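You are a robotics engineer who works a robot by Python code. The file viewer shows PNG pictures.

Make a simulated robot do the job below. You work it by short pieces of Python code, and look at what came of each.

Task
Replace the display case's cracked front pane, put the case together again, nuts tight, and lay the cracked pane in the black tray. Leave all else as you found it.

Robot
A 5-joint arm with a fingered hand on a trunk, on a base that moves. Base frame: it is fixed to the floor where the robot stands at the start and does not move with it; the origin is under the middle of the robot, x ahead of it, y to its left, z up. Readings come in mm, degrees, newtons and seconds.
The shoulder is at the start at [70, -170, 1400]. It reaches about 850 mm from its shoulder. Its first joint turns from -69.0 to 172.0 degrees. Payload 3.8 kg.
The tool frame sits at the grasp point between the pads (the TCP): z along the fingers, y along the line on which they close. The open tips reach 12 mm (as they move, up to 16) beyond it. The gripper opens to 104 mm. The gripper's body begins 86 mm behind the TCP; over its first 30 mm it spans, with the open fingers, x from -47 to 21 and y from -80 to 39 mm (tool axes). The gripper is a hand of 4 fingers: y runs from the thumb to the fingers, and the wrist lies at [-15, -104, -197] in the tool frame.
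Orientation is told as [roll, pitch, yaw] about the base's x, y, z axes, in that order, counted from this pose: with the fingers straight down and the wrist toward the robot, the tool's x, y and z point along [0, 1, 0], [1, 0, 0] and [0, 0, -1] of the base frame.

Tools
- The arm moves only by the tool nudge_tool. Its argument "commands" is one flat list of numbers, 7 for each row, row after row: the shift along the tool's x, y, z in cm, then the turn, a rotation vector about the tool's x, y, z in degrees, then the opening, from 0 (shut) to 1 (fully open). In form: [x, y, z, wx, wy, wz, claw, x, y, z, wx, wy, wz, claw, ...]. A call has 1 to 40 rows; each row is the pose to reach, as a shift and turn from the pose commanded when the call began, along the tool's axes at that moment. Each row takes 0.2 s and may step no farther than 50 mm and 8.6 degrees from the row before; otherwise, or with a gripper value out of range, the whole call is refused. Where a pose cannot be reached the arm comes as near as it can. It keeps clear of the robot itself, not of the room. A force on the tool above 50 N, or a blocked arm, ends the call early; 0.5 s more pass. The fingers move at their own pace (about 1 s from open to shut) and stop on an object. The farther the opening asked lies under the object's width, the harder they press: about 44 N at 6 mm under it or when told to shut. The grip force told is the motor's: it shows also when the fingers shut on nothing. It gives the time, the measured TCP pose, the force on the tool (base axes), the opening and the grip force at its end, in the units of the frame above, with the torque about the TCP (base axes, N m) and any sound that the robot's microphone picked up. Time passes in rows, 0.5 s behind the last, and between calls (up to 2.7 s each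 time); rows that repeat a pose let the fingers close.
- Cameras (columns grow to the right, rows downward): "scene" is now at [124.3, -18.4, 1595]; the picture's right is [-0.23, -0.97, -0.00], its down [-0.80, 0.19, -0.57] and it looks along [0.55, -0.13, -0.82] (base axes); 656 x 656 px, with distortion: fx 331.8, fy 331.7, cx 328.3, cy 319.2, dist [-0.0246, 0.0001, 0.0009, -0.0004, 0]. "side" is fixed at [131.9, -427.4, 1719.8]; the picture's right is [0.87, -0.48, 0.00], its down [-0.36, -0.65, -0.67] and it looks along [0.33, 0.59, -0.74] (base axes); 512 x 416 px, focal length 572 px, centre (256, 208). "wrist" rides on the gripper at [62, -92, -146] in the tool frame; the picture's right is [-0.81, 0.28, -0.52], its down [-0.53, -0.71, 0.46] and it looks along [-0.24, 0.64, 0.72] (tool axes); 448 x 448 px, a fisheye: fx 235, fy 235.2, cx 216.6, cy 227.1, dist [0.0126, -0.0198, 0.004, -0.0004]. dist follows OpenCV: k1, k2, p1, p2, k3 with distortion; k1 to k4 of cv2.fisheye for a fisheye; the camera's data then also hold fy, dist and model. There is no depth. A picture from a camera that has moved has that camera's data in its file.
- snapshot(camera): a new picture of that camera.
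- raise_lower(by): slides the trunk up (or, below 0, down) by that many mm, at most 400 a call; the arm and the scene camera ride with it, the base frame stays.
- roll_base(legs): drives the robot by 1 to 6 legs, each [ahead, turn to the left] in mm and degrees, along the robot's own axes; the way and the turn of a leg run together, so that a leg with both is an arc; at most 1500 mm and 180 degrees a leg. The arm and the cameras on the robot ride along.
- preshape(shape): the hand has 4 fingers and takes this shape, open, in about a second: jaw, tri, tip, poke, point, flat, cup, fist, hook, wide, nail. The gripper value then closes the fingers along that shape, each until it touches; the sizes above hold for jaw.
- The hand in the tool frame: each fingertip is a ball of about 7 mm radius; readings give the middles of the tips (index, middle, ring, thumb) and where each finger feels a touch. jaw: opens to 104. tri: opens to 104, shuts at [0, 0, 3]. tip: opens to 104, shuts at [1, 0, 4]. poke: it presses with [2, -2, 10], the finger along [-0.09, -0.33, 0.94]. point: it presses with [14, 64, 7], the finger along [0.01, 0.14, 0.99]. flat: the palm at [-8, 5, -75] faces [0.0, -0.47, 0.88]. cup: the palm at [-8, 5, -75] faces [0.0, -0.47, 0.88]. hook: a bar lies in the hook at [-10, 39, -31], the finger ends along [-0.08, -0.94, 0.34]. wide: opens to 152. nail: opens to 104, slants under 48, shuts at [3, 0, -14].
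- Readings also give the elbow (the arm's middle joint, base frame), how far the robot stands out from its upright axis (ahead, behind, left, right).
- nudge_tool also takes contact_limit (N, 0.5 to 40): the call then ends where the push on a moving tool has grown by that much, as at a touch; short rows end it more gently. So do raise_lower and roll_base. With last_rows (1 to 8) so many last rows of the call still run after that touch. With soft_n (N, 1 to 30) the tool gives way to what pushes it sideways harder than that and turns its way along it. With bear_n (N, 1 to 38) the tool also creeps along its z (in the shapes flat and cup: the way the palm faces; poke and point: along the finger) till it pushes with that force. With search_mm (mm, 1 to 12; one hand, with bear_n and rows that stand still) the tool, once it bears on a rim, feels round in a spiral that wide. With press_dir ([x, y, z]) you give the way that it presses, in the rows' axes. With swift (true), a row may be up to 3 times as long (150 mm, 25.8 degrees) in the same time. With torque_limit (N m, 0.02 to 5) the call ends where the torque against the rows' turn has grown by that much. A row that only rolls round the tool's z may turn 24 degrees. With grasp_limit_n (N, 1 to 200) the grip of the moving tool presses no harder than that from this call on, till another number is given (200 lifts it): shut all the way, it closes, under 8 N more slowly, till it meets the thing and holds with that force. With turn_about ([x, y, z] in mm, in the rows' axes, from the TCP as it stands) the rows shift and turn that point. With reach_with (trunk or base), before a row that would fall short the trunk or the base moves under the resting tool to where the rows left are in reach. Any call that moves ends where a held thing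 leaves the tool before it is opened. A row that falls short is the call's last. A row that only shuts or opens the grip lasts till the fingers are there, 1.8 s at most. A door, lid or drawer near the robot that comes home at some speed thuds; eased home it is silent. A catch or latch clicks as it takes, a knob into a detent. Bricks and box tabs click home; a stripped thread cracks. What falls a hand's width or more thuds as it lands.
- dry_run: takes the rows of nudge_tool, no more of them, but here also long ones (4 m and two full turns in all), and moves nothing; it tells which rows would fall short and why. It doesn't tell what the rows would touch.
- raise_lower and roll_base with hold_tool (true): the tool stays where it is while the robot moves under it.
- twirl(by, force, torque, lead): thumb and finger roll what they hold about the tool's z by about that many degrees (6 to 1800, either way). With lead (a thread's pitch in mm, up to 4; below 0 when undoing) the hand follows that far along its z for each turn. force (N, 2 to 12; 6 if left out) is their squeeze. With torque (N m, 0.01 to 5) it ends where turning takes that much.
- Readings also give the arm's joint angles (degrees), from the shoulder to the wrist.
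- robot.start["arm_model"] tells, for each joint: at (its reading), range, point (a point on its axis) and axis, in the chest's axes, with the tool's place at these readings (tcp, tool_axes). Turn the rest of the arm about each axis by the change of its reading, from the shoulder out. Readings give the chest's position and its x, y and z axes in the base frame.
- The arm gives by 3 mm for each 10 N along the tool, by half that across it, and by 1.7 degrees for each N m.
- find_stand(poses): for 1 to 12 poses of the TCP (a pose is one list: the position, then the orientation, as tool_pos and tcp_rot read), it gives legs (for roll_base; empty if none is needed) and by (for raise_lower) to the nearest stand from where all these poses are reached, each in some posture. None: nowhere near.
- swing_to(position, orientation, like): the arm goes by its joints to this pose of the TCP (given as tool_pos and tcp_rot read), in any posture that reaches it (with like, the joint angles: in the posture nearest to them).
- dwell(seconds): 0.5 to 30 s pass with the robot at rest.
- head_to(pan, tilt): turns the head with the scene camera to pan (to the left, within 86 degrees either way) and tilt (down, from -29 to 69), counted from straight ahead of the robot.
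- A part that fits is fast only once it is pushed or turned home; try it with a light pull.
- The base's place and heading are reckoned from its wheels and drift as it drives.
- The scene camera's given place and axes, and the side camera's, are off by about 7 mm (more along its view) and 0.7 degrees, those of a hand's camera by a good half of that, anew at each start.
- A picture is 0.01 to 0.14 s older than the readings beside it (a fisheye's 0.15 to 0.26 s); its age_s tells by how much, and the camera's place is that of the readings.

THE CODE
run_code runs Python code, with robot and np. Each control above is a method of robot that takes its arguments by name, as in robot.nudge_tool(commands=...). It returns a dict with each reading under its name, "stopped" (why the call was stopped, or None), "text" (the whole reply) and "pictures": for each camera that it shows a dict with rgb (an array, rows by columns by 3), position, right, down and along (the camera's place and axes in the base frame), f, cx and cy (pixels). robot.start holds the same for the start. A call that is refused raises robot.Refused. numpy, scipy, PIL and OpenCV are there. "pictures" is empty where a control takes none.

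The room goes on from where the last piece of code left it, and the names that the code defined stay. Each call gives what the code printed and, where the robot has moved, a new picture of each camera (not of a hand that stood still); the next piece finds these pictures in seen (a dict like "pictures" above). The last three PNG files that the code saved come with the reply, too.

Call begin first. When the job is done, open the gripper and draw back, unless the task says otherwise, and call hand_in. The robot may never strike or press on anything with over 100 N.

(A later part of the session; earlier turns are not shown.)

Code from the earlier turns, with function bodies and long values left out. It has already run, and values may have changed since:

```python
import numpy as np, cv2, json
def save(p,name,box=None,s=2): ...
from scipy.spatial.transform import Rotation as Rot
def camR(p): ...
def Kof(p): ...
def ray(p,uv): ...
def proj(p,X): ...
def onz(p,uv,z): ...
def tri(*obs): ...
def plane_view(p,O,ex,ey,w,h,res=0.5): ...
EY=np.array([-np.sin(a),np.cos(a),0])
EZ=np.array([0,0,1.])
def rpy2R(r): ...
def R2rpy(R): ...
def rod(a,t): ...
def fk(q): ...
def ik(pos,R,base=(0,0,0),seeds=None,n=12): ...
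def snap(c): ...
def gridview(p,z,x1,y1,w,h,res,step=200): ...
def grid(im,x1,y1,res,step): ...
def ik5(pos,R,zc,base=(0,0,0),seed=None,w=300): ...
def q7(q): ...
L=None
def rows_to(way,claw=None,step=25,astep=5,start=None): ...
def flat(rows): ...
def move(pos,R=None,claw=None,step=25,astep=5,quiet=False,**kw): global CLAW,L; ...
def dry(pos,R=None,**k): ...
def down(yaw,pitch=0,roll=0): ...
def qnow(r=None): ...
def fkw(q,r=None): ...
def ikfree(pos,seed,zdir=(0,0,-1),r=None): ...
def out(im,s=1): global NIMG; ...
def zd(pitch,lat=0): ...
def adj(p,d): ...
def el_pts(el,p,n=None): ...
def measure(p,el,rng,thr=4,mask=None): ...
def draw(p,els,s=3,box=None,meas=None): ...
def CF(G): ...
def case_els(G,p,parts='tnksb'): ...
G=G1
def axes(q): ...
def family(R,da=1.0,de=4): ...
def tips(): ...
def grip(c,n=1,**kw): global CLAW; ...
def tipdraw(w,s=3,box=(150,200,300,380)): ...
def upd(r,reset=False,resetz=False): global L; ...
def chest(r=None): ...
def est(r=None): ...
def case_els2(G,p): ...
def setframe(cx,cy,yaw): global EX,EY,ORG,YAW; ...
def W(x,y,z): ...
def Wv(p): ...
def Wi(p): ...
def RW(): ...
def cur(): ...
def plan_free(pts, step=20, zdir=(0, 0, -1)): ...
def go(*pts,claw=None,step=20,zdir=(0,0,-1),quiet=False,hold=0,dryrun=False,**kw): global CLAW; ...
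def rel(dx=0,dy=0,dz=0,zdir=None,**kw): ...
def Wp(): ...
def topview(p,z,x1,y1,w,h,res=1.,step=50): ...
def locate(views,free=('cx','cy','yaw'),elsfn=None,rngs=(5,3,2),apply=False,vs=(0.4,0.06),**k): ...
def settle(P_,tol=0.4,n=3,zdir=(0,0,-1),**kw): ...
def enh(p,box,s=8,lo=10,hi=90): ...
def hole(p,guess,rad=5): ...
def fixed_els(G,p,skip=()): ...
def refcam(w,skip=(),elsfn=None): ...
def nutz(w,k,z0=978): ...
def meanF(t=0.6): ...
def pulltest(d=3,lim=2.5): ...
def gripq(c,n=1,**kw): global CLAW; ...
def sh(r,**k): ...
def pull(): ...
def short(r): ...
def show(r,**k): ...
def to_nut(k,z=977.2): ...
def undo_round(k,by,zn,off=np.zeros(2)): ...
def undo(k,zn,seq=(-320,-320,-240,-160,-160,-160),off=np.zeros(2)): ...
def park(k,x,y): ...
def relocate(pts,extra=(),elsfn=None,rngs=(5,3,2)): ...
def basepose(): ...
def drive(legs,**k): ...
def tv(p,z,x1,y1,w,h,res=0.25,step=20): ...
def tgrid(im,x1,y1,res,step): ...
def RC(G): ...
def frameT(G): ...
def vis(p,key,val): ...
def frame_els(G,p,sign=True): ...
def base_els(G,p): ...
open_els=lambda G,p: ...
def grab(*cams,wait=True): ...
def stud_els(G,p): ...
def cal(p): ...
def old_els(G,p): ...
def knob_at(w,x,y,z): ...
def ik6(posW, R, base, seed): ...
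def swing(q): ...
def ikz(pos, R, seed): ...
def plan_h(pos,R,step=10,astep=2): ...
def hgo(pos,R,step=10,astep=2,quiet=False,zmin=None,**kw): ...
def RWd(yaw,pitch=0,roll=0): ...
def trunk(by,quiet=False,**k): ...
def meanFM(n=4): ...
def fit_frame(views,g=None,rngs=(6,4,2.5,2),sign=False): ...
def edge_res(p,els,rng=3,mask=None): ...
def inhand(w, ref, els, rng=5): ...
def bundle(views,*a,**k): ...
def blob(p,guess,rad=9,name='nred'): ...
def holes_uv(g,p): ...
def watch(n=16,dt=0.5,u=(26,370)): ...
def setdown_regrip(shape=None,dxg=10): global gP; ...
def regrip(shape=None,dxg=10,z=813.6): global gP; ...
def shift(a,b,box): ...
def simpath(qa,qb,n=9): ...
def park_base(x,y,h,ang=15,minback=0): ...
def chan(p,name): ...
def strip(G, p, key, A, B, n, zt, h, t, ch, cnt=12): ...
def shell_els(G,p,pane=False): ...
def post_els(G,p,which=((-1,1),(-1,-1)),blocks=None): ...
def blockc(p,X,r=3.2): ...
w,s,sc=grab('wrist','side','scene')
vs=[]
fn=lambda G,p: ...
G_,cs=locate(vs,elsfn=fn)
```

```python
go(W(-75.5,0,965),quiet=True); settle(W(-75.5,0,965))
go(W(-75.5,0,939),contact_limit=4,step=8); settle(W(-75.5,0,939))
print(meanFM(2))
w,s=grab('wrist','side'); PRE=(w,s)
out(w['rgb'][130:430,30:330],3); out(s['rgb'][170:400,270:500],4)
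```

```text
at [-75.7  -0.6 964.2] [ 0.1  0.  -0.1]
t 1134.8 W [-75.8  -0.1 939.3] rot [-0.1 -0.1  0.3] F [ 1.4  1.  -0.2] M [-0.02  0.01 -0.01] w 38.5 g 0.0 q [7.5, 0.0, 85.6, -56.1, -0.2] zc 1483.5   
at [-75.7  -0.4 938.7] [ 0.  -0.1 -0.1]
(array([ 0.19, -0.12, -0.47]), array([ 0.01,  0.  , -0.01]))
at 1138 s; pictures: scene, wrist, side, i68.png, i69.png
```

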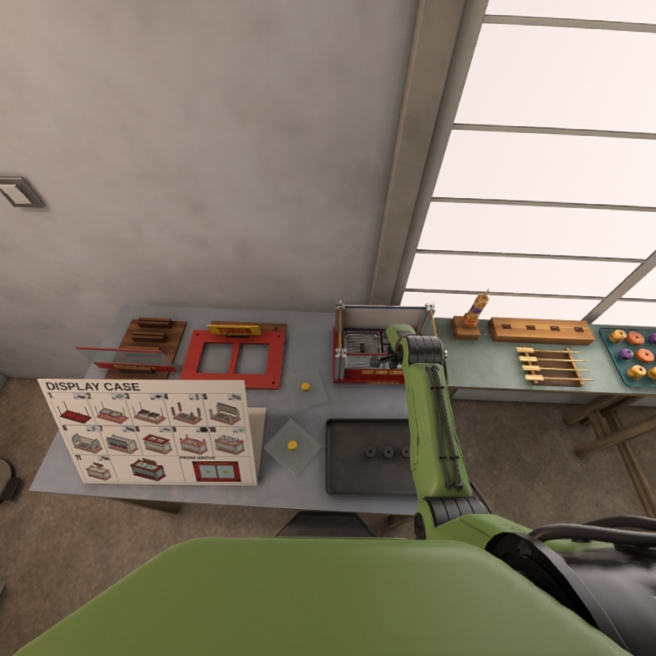

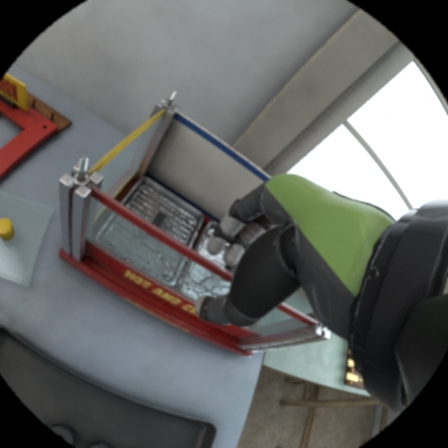

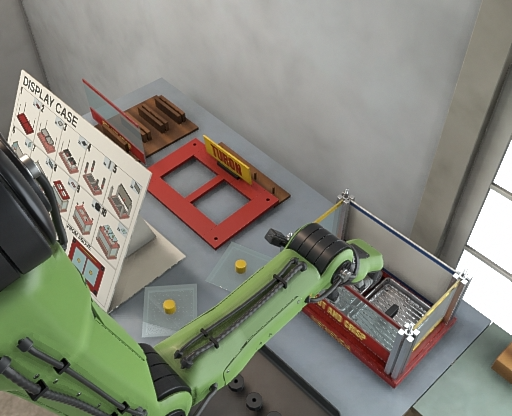

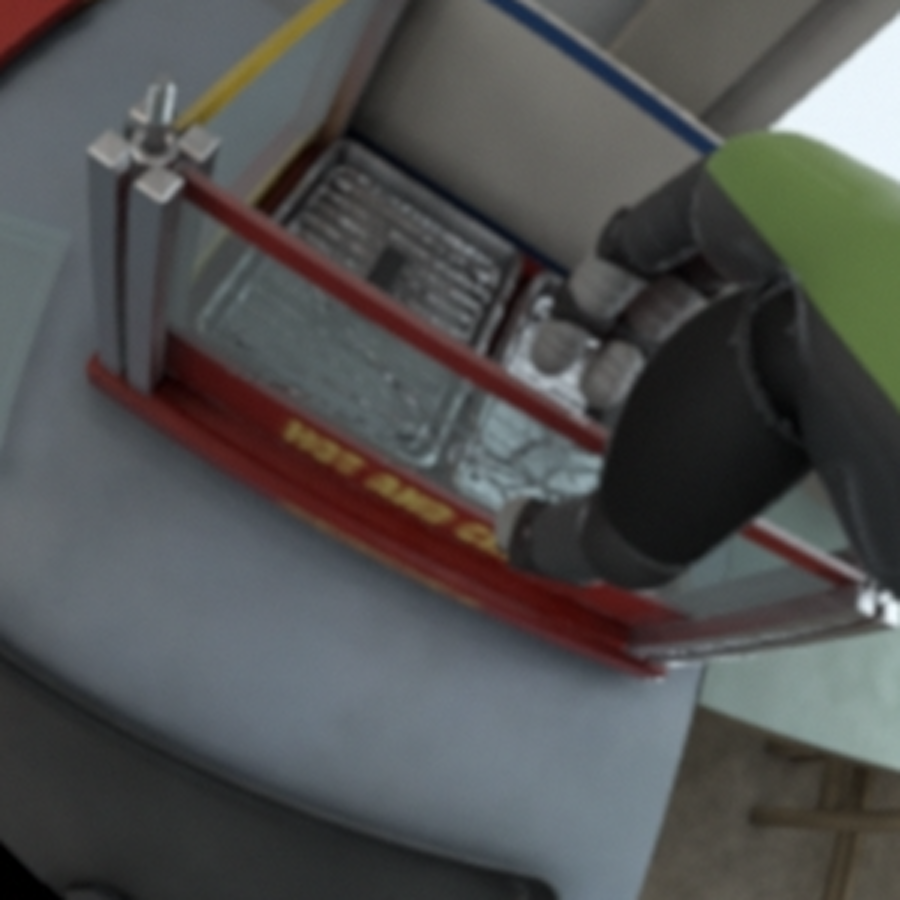

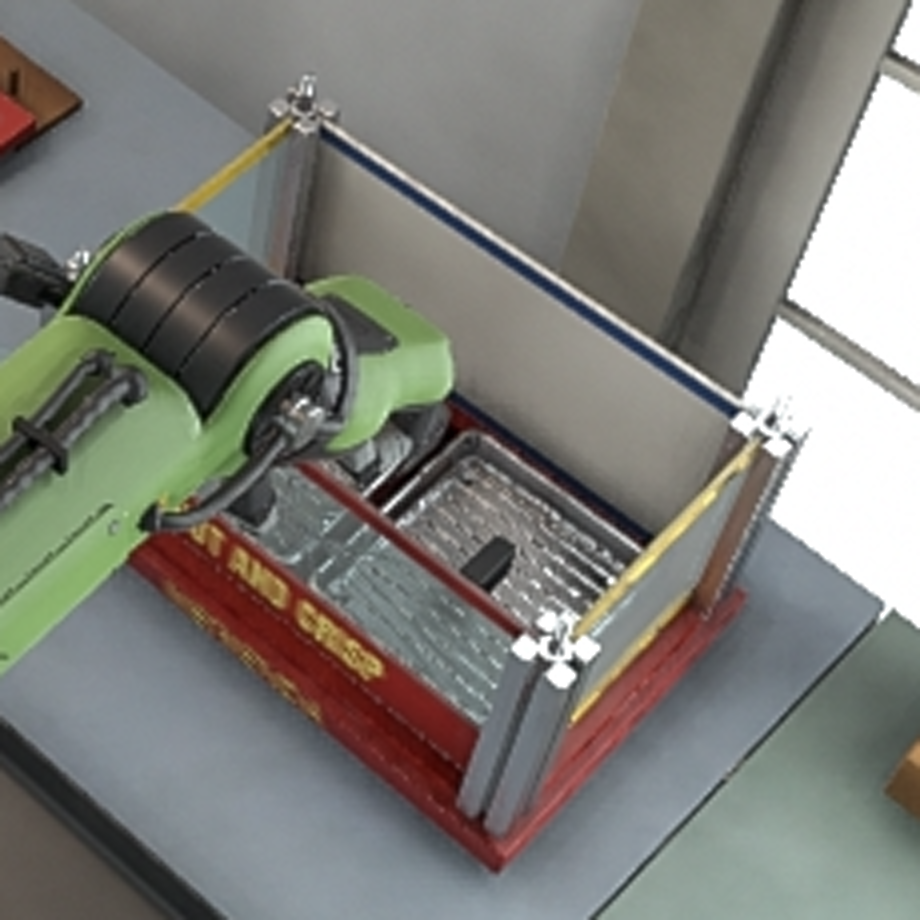

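```python
grip(0.18); print(L['fingertips'])
grip(0.10); print(L['fingertips'])
grip(0.0,grasp_limit_n=20); print(L['text'])
print(meanFM(3), L['fingertips'], L['width'], L['grasp_force'])
w,s=grab('wrist','side'); SEAT=(w,s); print(Wp())
out(w['rgb'][130:430,30:330],3)
```

```text
t 1139.5 W [-75.7  -0.5 938.6] rot [ 0.1 -0.  -0.1] F [-0.7  0.6 -1. ] M [-0.04 -0.01  0.01] w 15.4 g 0.0 q [7.5, 0.1, 85.5, -56.0, 0.2] zc 1483.5   {'mean force': [-0.02, 0.11, 0.01]}
[[9.0, 17.2, 4.2], [-9.6, 16.4, 5.9], [-24.6, -7.4, -56.2], [-0.3, -18.2, 3.3]]
t 1140.7 W [-75.6  -0.5 938.7] rot [ 0.  -0.1 -0. ] F [-0.4 -0.3 -0.3] M [-0.01 -0.09  0.02] w 9.9 g 13.1 q [7.5, 0.1, 85.5, -55.9, 0.1] zc 1483.5   {'mean force': [-0.04, 0.22, 0.11]}
[[6.5, 8.8, 2.3], [-8.1, 9.4, 1.3], [-25.1, -7.7, -59.2], [0.6, -4.2, 0.1]]
t 1141.4 W [-75.8  -0.5 938.7] rot [ 0.  -0.1 -0. ] F [-1.2 -1.   0.4] M [-0.   -0.04 -0.03] w 8.3 g 20.0 q [7.5, 0.1, 85.5, -56.0, 0.1] zc 1483.5   {'mean force': [-0.19, -0.19, 0.13]}
time_s: 1141.4
tool_pos: [517.1, -28.1, 938.7]
tcp_rot: [0.1, -0.1, 15.3]
contact_force: [-0.9, -1.3, 0.4]
mean force: [-0.13, -0.23, 0.13]
moment: [0.01, -0.04, -0.03]
width: 8.3
grasp_force: 20.0
shape: tri
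fingertips: [[8.6, 9.4, 1.3], [-10.0, 8.8, 1.4], [-25.2, -5.4, -66.4], [0.6, -4.2, 0.1]]
touch: [[9.1, 3.5, 1.9], [-10.0, 4.0, 1.4], -, [1.0, 1.6, -0.4]]
joint angles: [7.5, 0.1, 0.0, 85.5, 0.0, -56.0, 0.1]
elbow: [146.3, -148.2, 1149.8]
joints allow a turn about the tool's z of: [0.0, 0.0]
trunk travel left (down, up): [-936.0, 4.0]
robot x, y, heading: [-39.0, -21.0, 15.6]
stands out: [584.0, 272.0, 309.0, 309.0]
chest position: [-39.1, -21.7, 1483.5]
chest axes: [[0.964, 0.266, 0.0001], [-0.266, 0.964, 0.0], [-0.0001, -0.0001, 1.0]]
head pan, tilt: [0.1, 55.0]
(array([-0.42,  0.03,  0.64]), array([-0.  , -0.04,  0.02])) [[8.6, 9.4, 1.3], [-10.0, 8.8, 1.4], [-25.2, -5.4, -66.4], [0.6, -4.2, 0.1]] 8.3 20.3
[-75.83  -0.48 938.69]
at 1143 s; pictures: scene, wrist, side, i70.png
```

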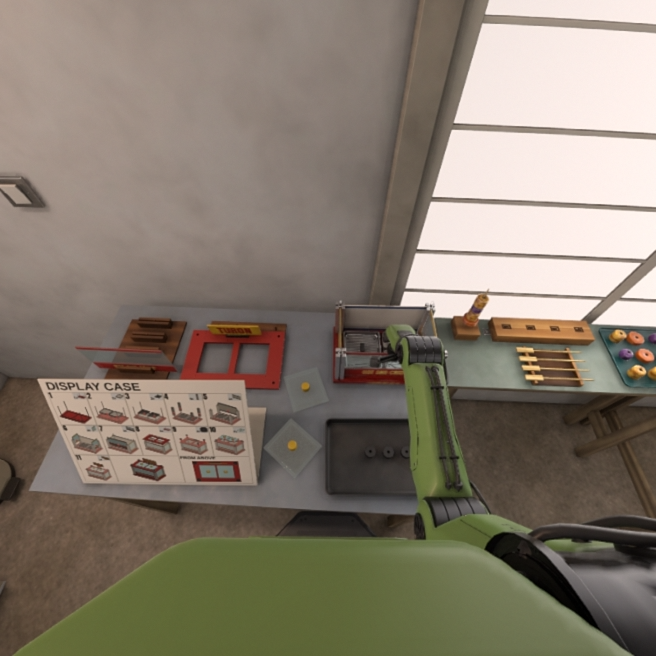

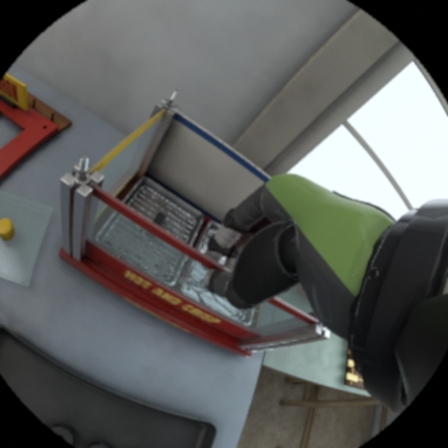

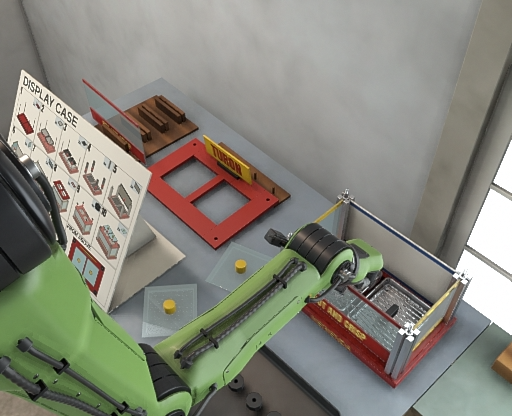

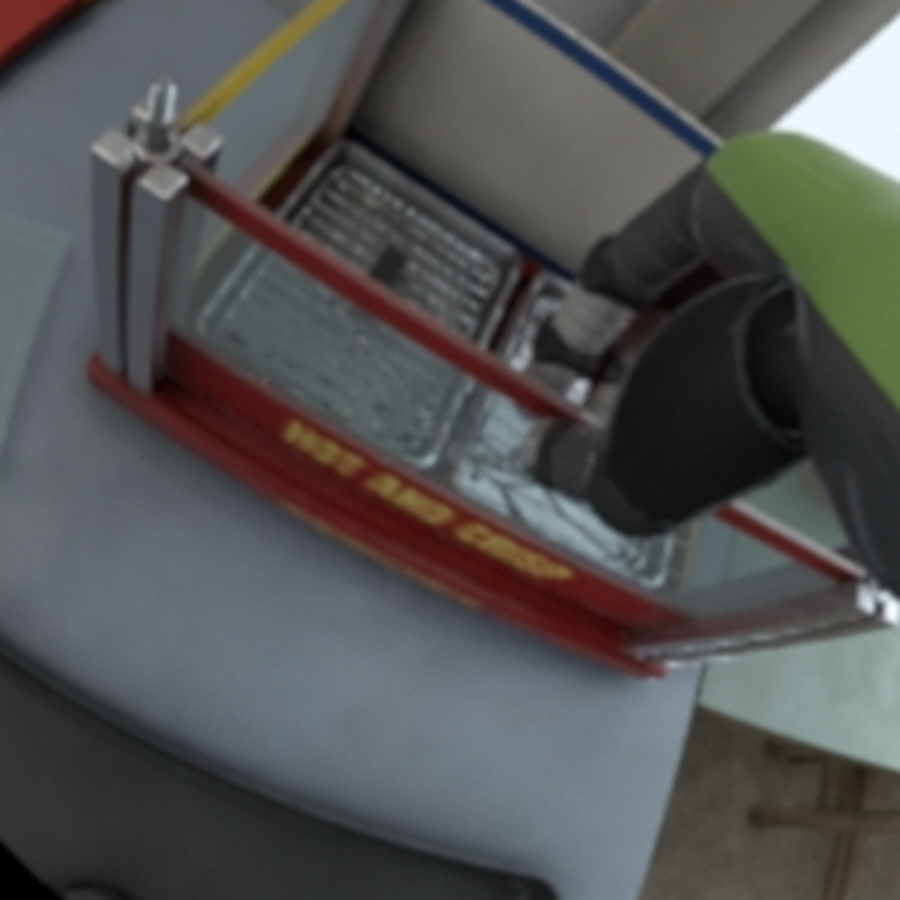

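```python
go(W(-77.7,-0.4,939),quiet=True)
print(meanFM(2))
go(W(-77.7,-0.4,964),contact_limit=7,step=5)
print(meanFM(2), L['fingertips'], L['width'], L['grasp_force'])
w,s=grab('wrist','side'); print(Wp())
out(w['rgb'][130:430,30:330],3); out(s['rgb'][170:400,270:500],4)
```

```text
(array([ 0.23, -0.14, -0.04]), array([-0.01, -0.04,  0.03]))
t 1146.3 W [-76.6  -0.7 964.7] rot [ 0.  -0.2 -0. ] F [-0.8  1.3 -1. ] M [0.03 0.01 0.07] w 7.4 g 19.6 q [7.3, 0.1, 91.0, -61.1, 0.1] zc 1483.5   
(array([ 0.42,  0.39, -0.67]), array([ 0.01, -0.03,  0.03])) [[8.0, 9.0, 2.7], [-10.0, 8.8, 1.4], [-25.2, -5.4, -66.4], [0.6, -4.2, 0.1]] 7.4 20.0
[-76.88  -0.63 964.09]
at 1148 s; pictures: scene, wrist, side, i71.png, i72.png
```

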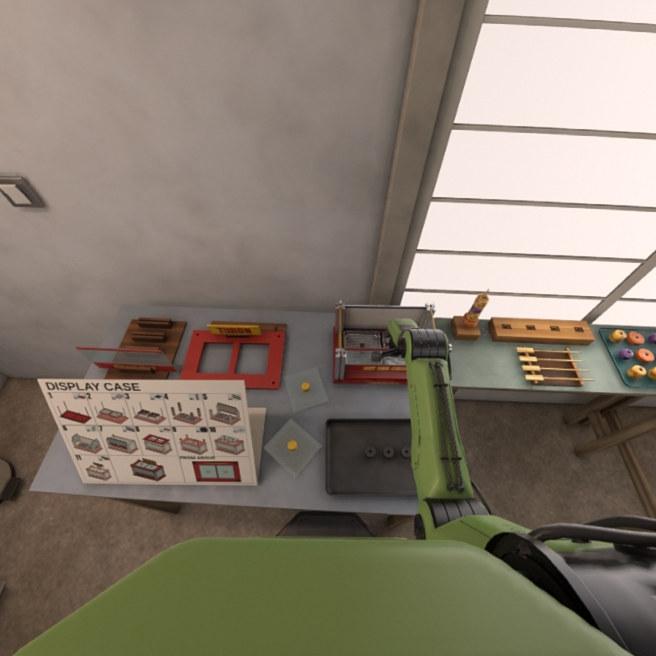

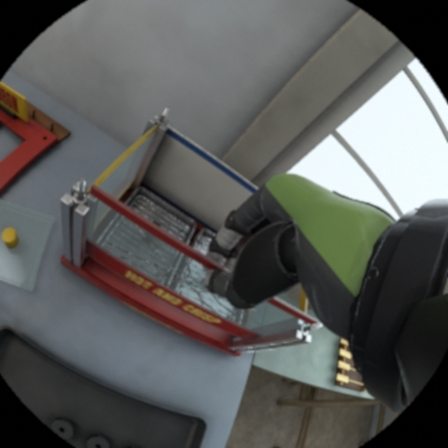

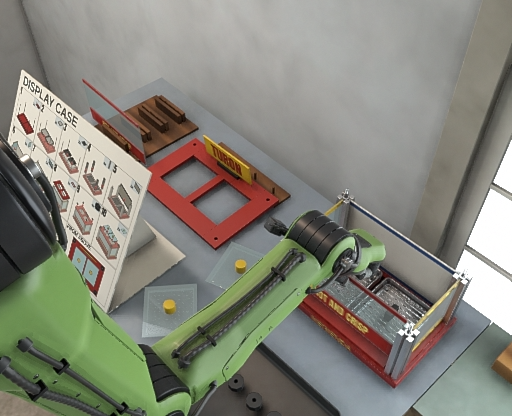

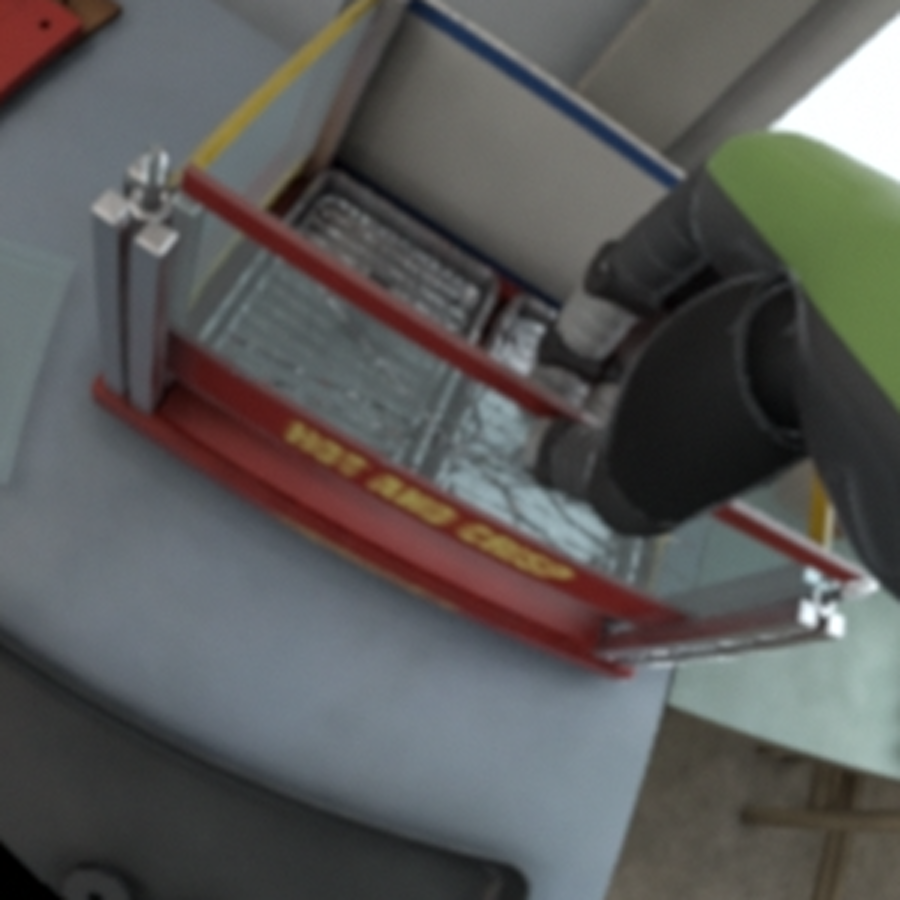

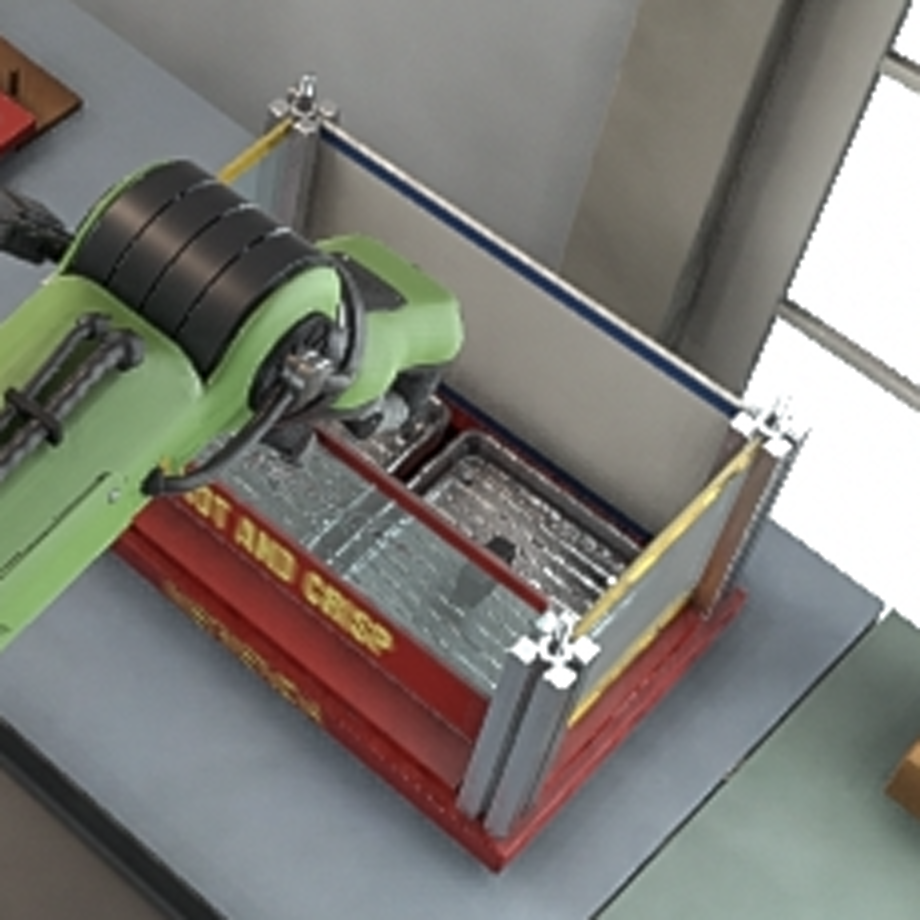

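```python
PREF={}
for z in (1000,1035,1052):
    go(W(-77.5,-0.4,z),contact_limit=6,step=8)
    if L['stopped']: break
    w,s=grab('wrist','side'); PREF[z]=(w,s,Wp())
print(meanFM(2), L['fingertips'], L['width'], L['grasp_force'])
out(w['rgb'][130:430,30:330],3); out(s['rgb'][170:400,270:500],4)
```

```text
t 1149.7 W [ -77.8   -0.8 1000.2] rot [-0.   0.3 -0. ] F [ 0.4 -0.6 -0.2] M [ 0.04 -0.04  0.06] w 7.4 g 19.7 q [8.0, 0.1, 97.4, -68.8, 0.1] zc 1483.5   
t 1152.0 W [ -78.1    0.2 1034.9] rot [ 0.1 -0.3 -0. ] F [ 1.3  0.2 -0.9] M [-0.03 -0.02  0.03] w 7.4 g 19.4 q [8.9, 0.0, 103.3, -75.0, 0.1] zc 1483.5   
t 1153.7 W [ -77.    -0.6 1052.9] rot [-0.   0.  -0.1] F [-0.3 -0.2 -1.2] M [ 0.03 -0.02  0.02] w 7.3 g 20.0 q [10.2, 0.1, 105.4, -78.6, 0.1] zc 1483.5   
(array([ 0.55,  0.1 , -0.78]), array([-0.01, -0.02,  0.02])) [[8.4, 8.5, 2.6], [-10.6, 7.7, 3.2], [-25.2, -5.4, -66.4], [-0.2, -4.1, 0.9]] 6.6 20.1
at 1155 s; pictures: scene, wrist, side, i73.png, i74.png
```

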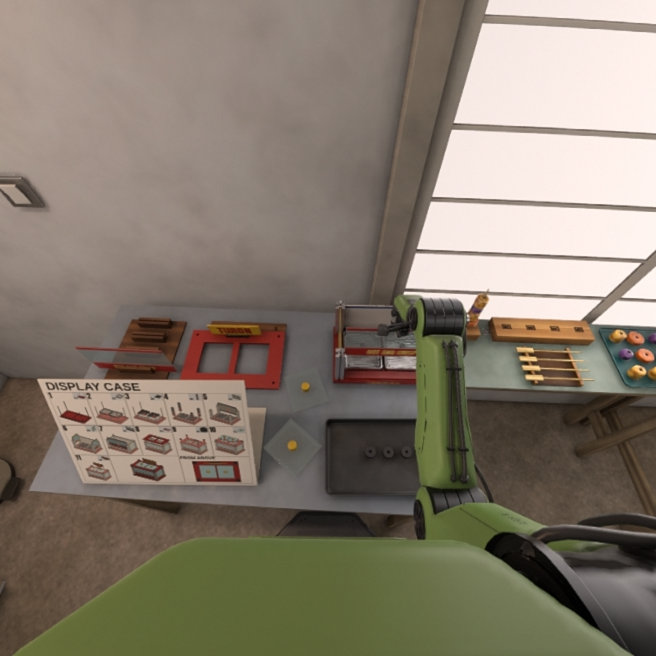

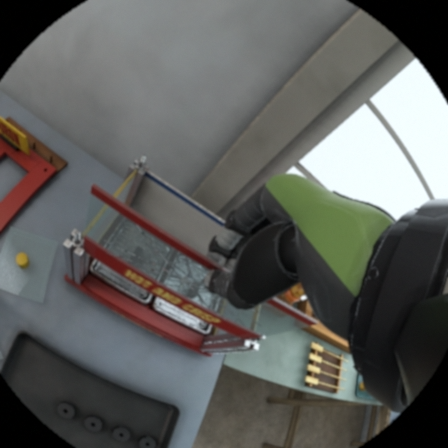

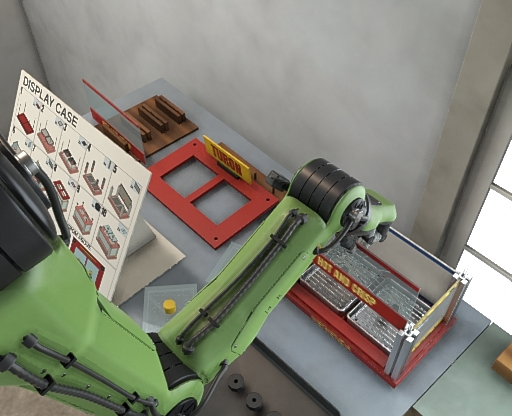

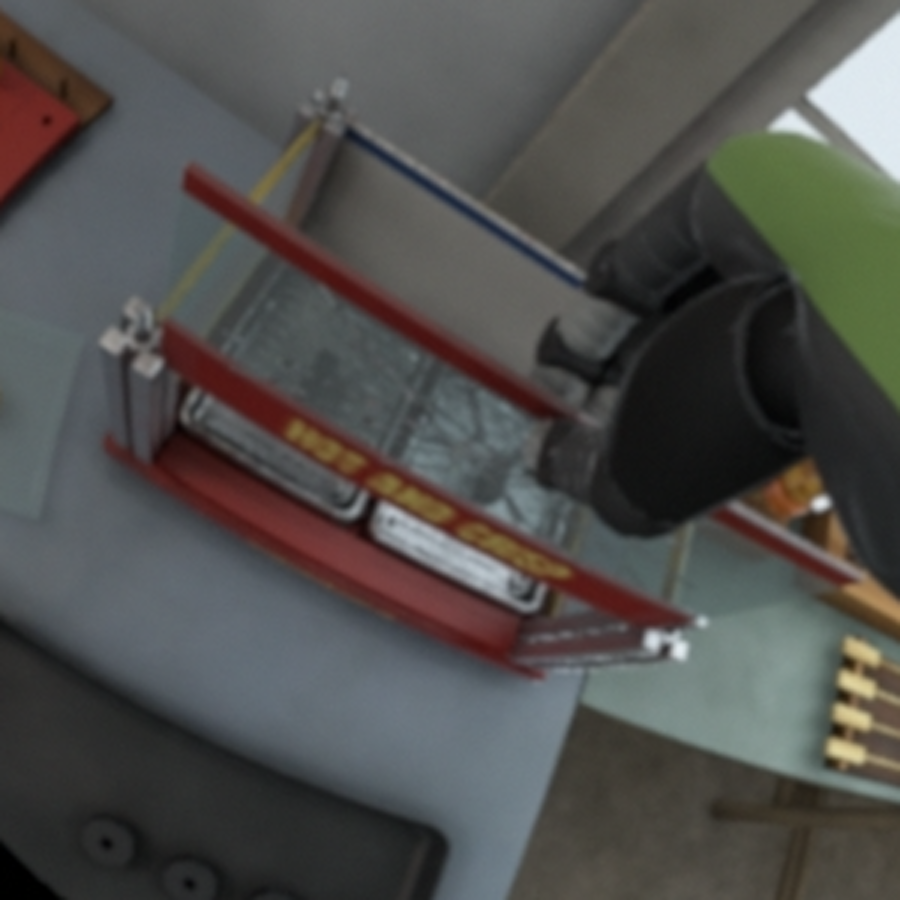

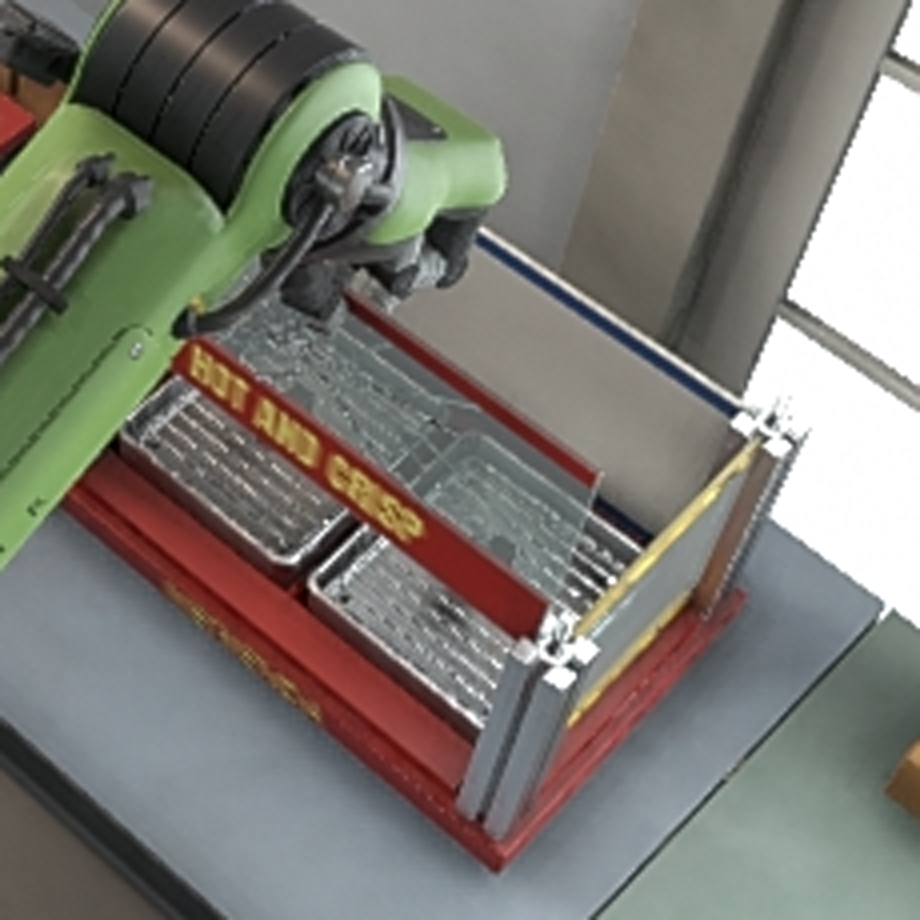

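```python
w,s,_=PREF[1052]
def xview(p,x,y1,z1,wd,h,res=0.25):
    return plane_view(cal(p),W(x,y1,z1),-EY,-EZ,wd,h,res)
def xgrid(im,y1,z1,res=0.25,step=20):
    im=im.copy()
    for y in np.arange(np.floor(y1/step)*step,y1-im.shape[1]*res,-step):
        u=int((y1-y)/res); cv2.line(im,(u,0),(u,12),(0,255,255),1); cv2.putText(im,str(int(y)),(u-12,26),0,0.4,(0,255,255),1)
        for z in np.arange(np.floor(z1/step)*step,z1-im.shape[0]*res,-step): cv2.circle(im,(u,int((z1-z)/res)),1,(0,255,255),-1)
    for z in np.arange(np.floor(z1/step)*step,z1-im.shape[0]*res,-step):
        v=int((z1-z)/res); cv2.putText(im,str(int(z)),(2,v+4),0,0.4,(0,255,255),1)
    return im
out(np.vstack([xgrid(xview(p,-77.2,150,1085,300,175),150,1085) for p in (w,s)]))
```

```text
at 1155 s; pictures: i75.png
```

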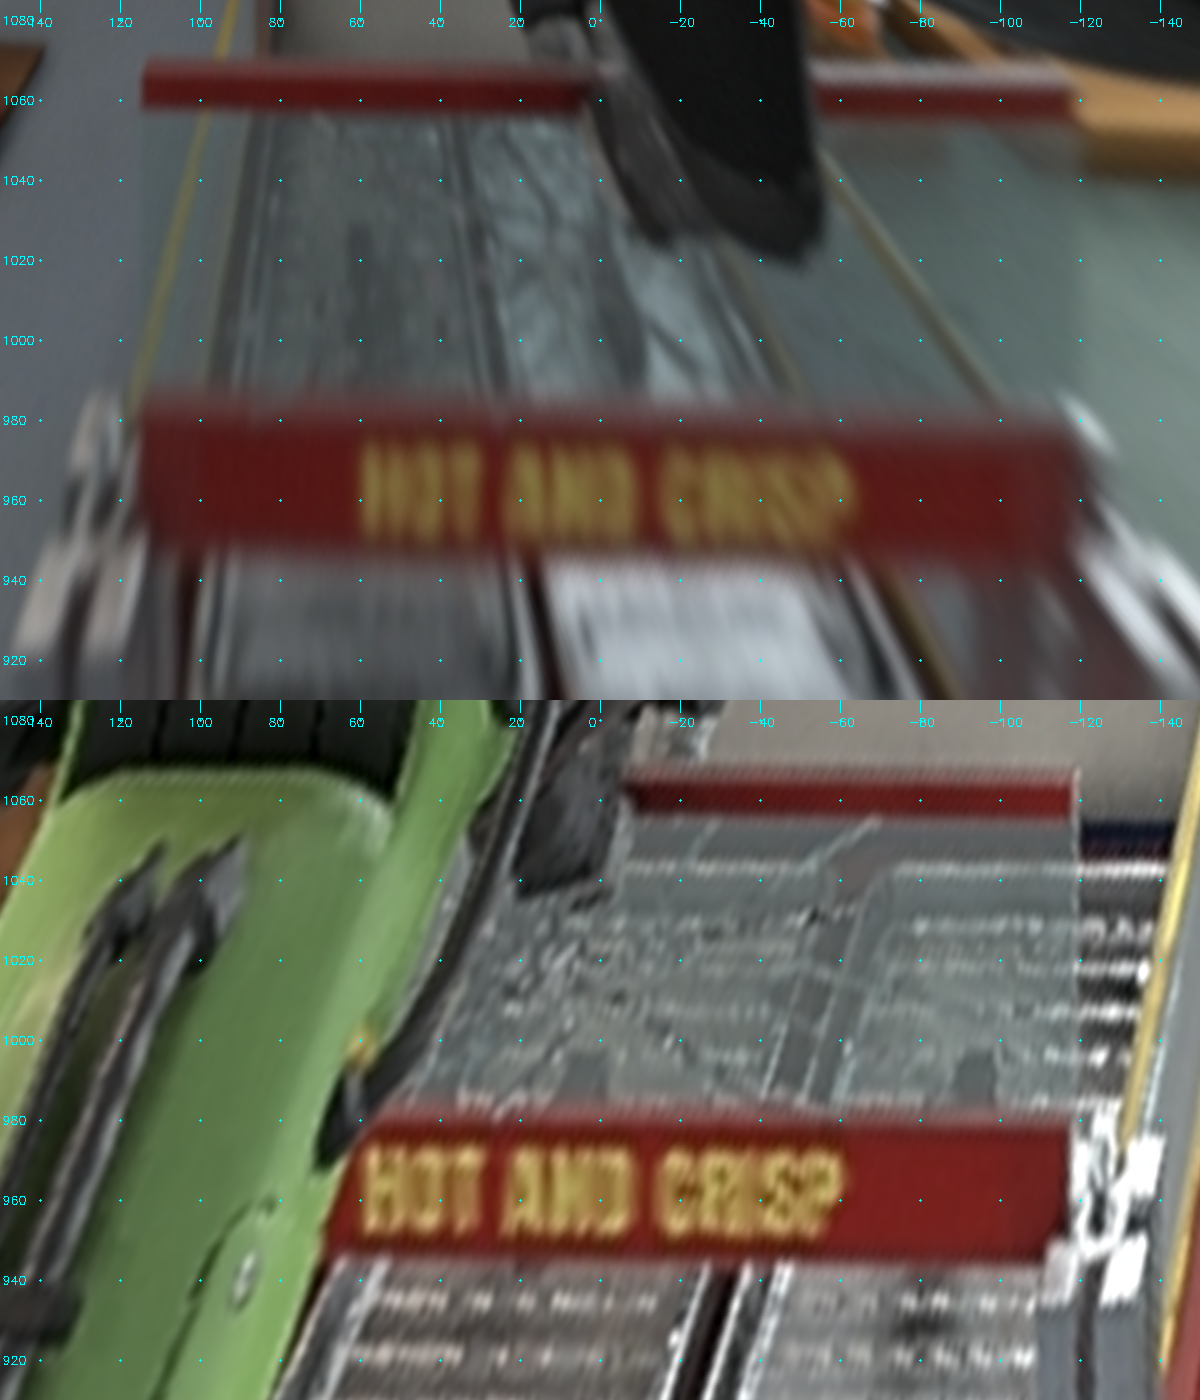

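```python
# pane model: origin at the grip point (centre of thickness), qx,qy,qz in case frame; rotations qrx (about x), qry (about y), qrz
def PF(G):
    C=CF(G); R=Rot.from_euler('xyz',[G['qrx'],G['qry'],G['qrz']],degrees=True).as_matrix(); o=np.array([G['qx'],G['qy'],G['qz']])
    return lambda u,v,w_: C(*(o+R@np.array([u,v,w_-G['q0']])))   # w_: height from pane top (<=0), q0: height of the origin from top (<=0)
def pane_els(G,p,ch='redn'):
    P=PF(G); t=G['qt']; hw=G['qw']; H=G['qH']; hs=G['qs']; hb=G['qb']; E=[]
    a=hw-14
    E.append(('seg',P(-t,-a,-hs),P(-t,a,-hs),P(-t,0,0),ch,24))          # lower edge of the top strip
    E.append(('seg',P(t,-a,0),P(t,a,0),P(-t,0,-hs),ch,24))              # far top edge
    E.append(('seg',P(-t,-a,-H),P(-t,a,-H),P(-t,0,-H+10),ch,24))        # bottom
    E.append(('seg',P(t,-a,-H+hb),P(t,a,-H+hb),P(-t,0,-H),ch,24))       # band top
    for sg in (1,-1):
        E.append(('seg',P(0,sg*hw,-hs+2),P(0,sg*hw,-2),P(0,0,-3),ch,3))
        E.append(('seg',P(0,sg*hw,-H+6),P(0,sg*hw,-H+hb-6),P(0,0,-H+15),ch,5))
    return E
G.update(qx=-75.2,qy=-1,qz=1052.5,qrx=0,qry=0,qrz=0,q0=-12.6,qt=2,qw=116.3,qH=120,qs=7.5,qb=32)
w,s,_=PREF[1052]
fn2=lambda G,p: pane_els(G,p)
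Gq,_,_,cs=bundle([w,s],G,['qx','qy','qz','qrx','qry','qrz','qw','qH','qs','qb'],fn2,rngs=(4,3,2),vs=(0.3,0.05))
out(draw(cs[0],fn2(Gq,cs[0]),3,(40,160,340,380))); out(draw(cs[1],fn2(Gq,cs[1]),5,(290,220,470,370)))
```

```text
{'qx': '-82.10±3.27', 'qy': '-3.99±1.72', 'qz': '1056.92±5.27', 'qrx': '2.10±0.71', 'qry': '-3.67±1.53', 'qrz': '0.64±0.36', 'qw': '114.65±0.72', 'qH': '124.34±5.48', 'qs': '0.17±0.56', 'qb': '29.80±1.83'}
n,med [(66, 0.16), (70, 0.16)]
at 1155 s; pictures: i76.png, i77.png
```

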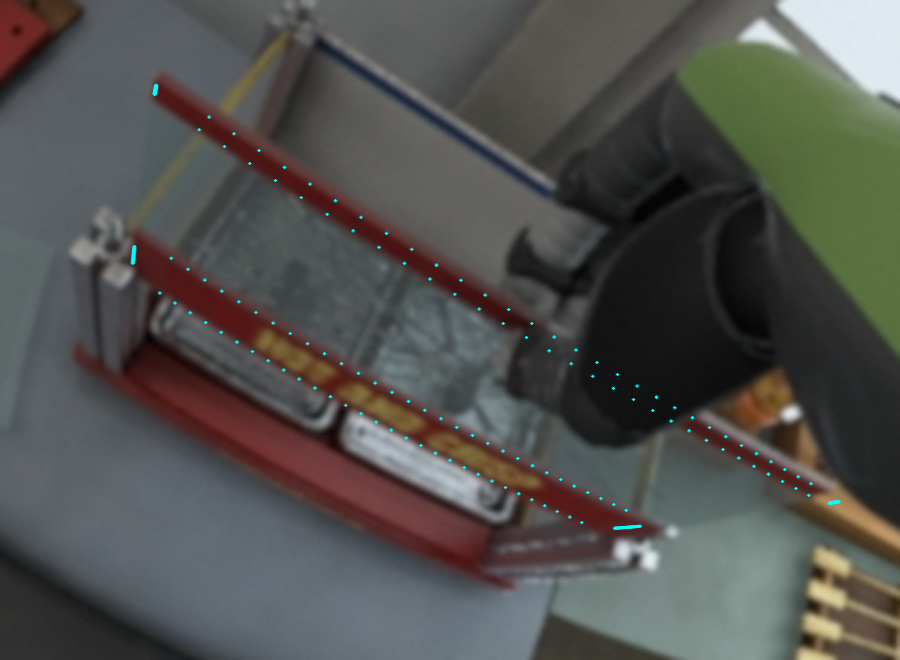

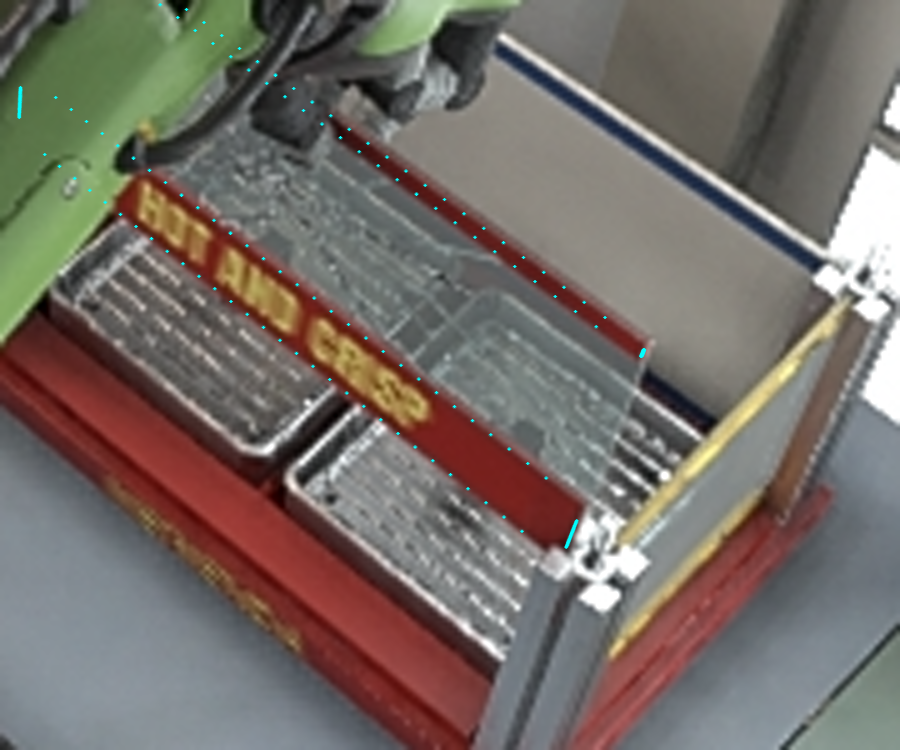

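```python
def pane_els(G,p,ch='redn'):
    P=PF(G); t=G['qt']; hw=G['qw']; H=G['qH']; hs=G['qs']; hb=G['qb']; E=[]
    a=hw-12; b=a if p['cam']=='wrist' else G.get('qsideL',40)
    E.append(('seg',P(-t,-a,-hs),P(-t,a if p['cam']=='wrist' else -15,-hs),P(-t,0,0),ch,30))
    E.append(('seg',P(-t,-a,-H),P(-t,b,-H),P(-t,0,-H+10),ch,30))
    E.append(('seg',P(-t,-a,-H+hb),P(-t,b,-H+hb),P(-t,0,-H),ch,30))
    if p['cam']=='wrist':
        E.append(('seg',P(-t,hw,-hs+1.5),P(-t,hw,-1),P(-t,0,-3),ch,4))
        E.append(('seg',P(-t,hw,-H+10),P(-t,hw,-H+hb-6),P(-t,0,-H+15),ch,5))
    return E
fn2=lambda G,p: pane_els(G,p)
G.update(qx=-75.0,qy=-1,qz=1052.5,qrx=0,qry=0,qrz=0,q0=-12.6,qt=2,qw=116.3,qH=120,qs=7.5,qb=35)
for v in (w,s):
    Gq,_,_,cs=bundle([v],G,['qy','qrx','qH','qs','qb'],fn2,rngs=(4,3,2),vs=(0.2,0.03))
Gq,_,_,cs=bundle([w],G,['qy','qrx','qrz','qH','qs','qb'],fn2,rngs=(4,3,2),vs=(0.2,0.03))
for z in (1000,1035):
    G2=dict(Gq); G2['qz']=PREF[z][2][2]; G2['qx']=PREF[z][2][0]+2.3
    bundle([PREF[z][0]],G2,['qy','qrx','qrz','qry','qx'],fn2,rngs=(4,3,2),vs=(0.2,0.03))
go(W(-77.4,-0.4,1066),contact_limit=6,step=5); w1,s1=grab('wrist','side'); PREF[1066]=(w1,s1,Wp())
go(W(-77.4,-0.4,1100),contact_limit=6,step=8); w2,s2=grab('wrist','side'); PREF[1100]=(w2,s2,Wp())
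for z in (1066,1100):
    G2=dict(Gq); G2['qz']=PREF[z][2][2]; G2['qx']=PREF[z][2][0]+2.3
    bundle([PREF[z][0]],G2,['qy','qrx','qrz','qry','qx'],fn2,rngs=(6,4,3,2),vs=(0.2,0.03))
print(L['fingertips'],L['width'],L['grasp_force'])
out(np.hstack([w1['rgb'][150:400,40:330],w2['rgb'][150:400,40:330]]),2.5); out(np.hstack([s1['rgb'][170:400,270:500],s2['rgb'][170:400,270:500]]),3)
```

```text
{'qy': '-2.25±0.42', 'qrx': '0.68±0.23', 'qH': '119.00±1.08', 'qs': '8.16±0.53', 'qb': '33.01±1.04'}
n,med [(61, 0.24)]
{'qy': '-1.00±30.00', 'qrx': '0.70±0.38', 'qH': '119.73±1.22', 'qs': '7.96±1.08', 'qb': '33.95±0.64'}
n,med [(90, 0.06)]
{'qy': '-1.71±0.57', 'qrx': '0.33±0.35', 'qrz': '-0.31±0.25', 'qH': '119.26±1.12', 'qs': '8.23±0.52', 'qb': '33.04±1.04'}
n,med [(62, 0.2)]
{'qy': '-1.58±0.95', 'qrx': '0.11±1.59', 'qrz': '-0.11±0.94', 'qry': '-0.10±0.24', 'qx': '-75.37±0.33'}
n,med [(55, 0.32)]
{'qy': '0.10±0.63', 'qrx': '-1.07±0.43', 'qrz': '-0.85±0.30', 'qry': '-0.29±0.18', 'qx': '-75.74±0.33'}
n,med [(62, 0.23)]
t 1156.2 W [ -77.5   -1.3 1066. ] rot [-0.1 -0.3 -0. ] F [ 0.4 -0.6 -1.1] M [-0.01 -0.01 -0.01] w 6.9 g 19.7 q [10.7, 0.2, 107.4, -80.9, 0.1] zc 1483.5   
t 1158.5 W [ -77.3    0.2 1099.3] rot [ 0.1 -0.2  0.1] F [ 0.5  0.6 -1.2] M [ 0.   -0.03 -0.01] w 6.2 g 19.5 q [13.2, 0.0, 111.4, -87.4, 0.1] zc 1483.5   
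{'qy': '-4.47±0.52', 'qrx': '3.24±0.46', 'qrz': '0.65±0.33', 'qry': '-1.34±0.25', 'qx': '-75.51±0.34'}
n,med [(33, 0.16)]
{'qy': '-2.61±0.53', 'qrx': '3.15±0.46', 'qrz': '0.67±0.33', 'qry': '-1.05±0.25', 'qx': '-74.38±0.34'}
n,med [(33, 0.1)]
[[6.5, 8.1, 3.3], [-10.6, 7.7, 3.2], [-25.2, -5.4, -66.4], [0.4, -4.1, 0.9]] 6.2 20.2
at 1159 s; pictures: scene, wrist, side, i78.png, i79.png
```

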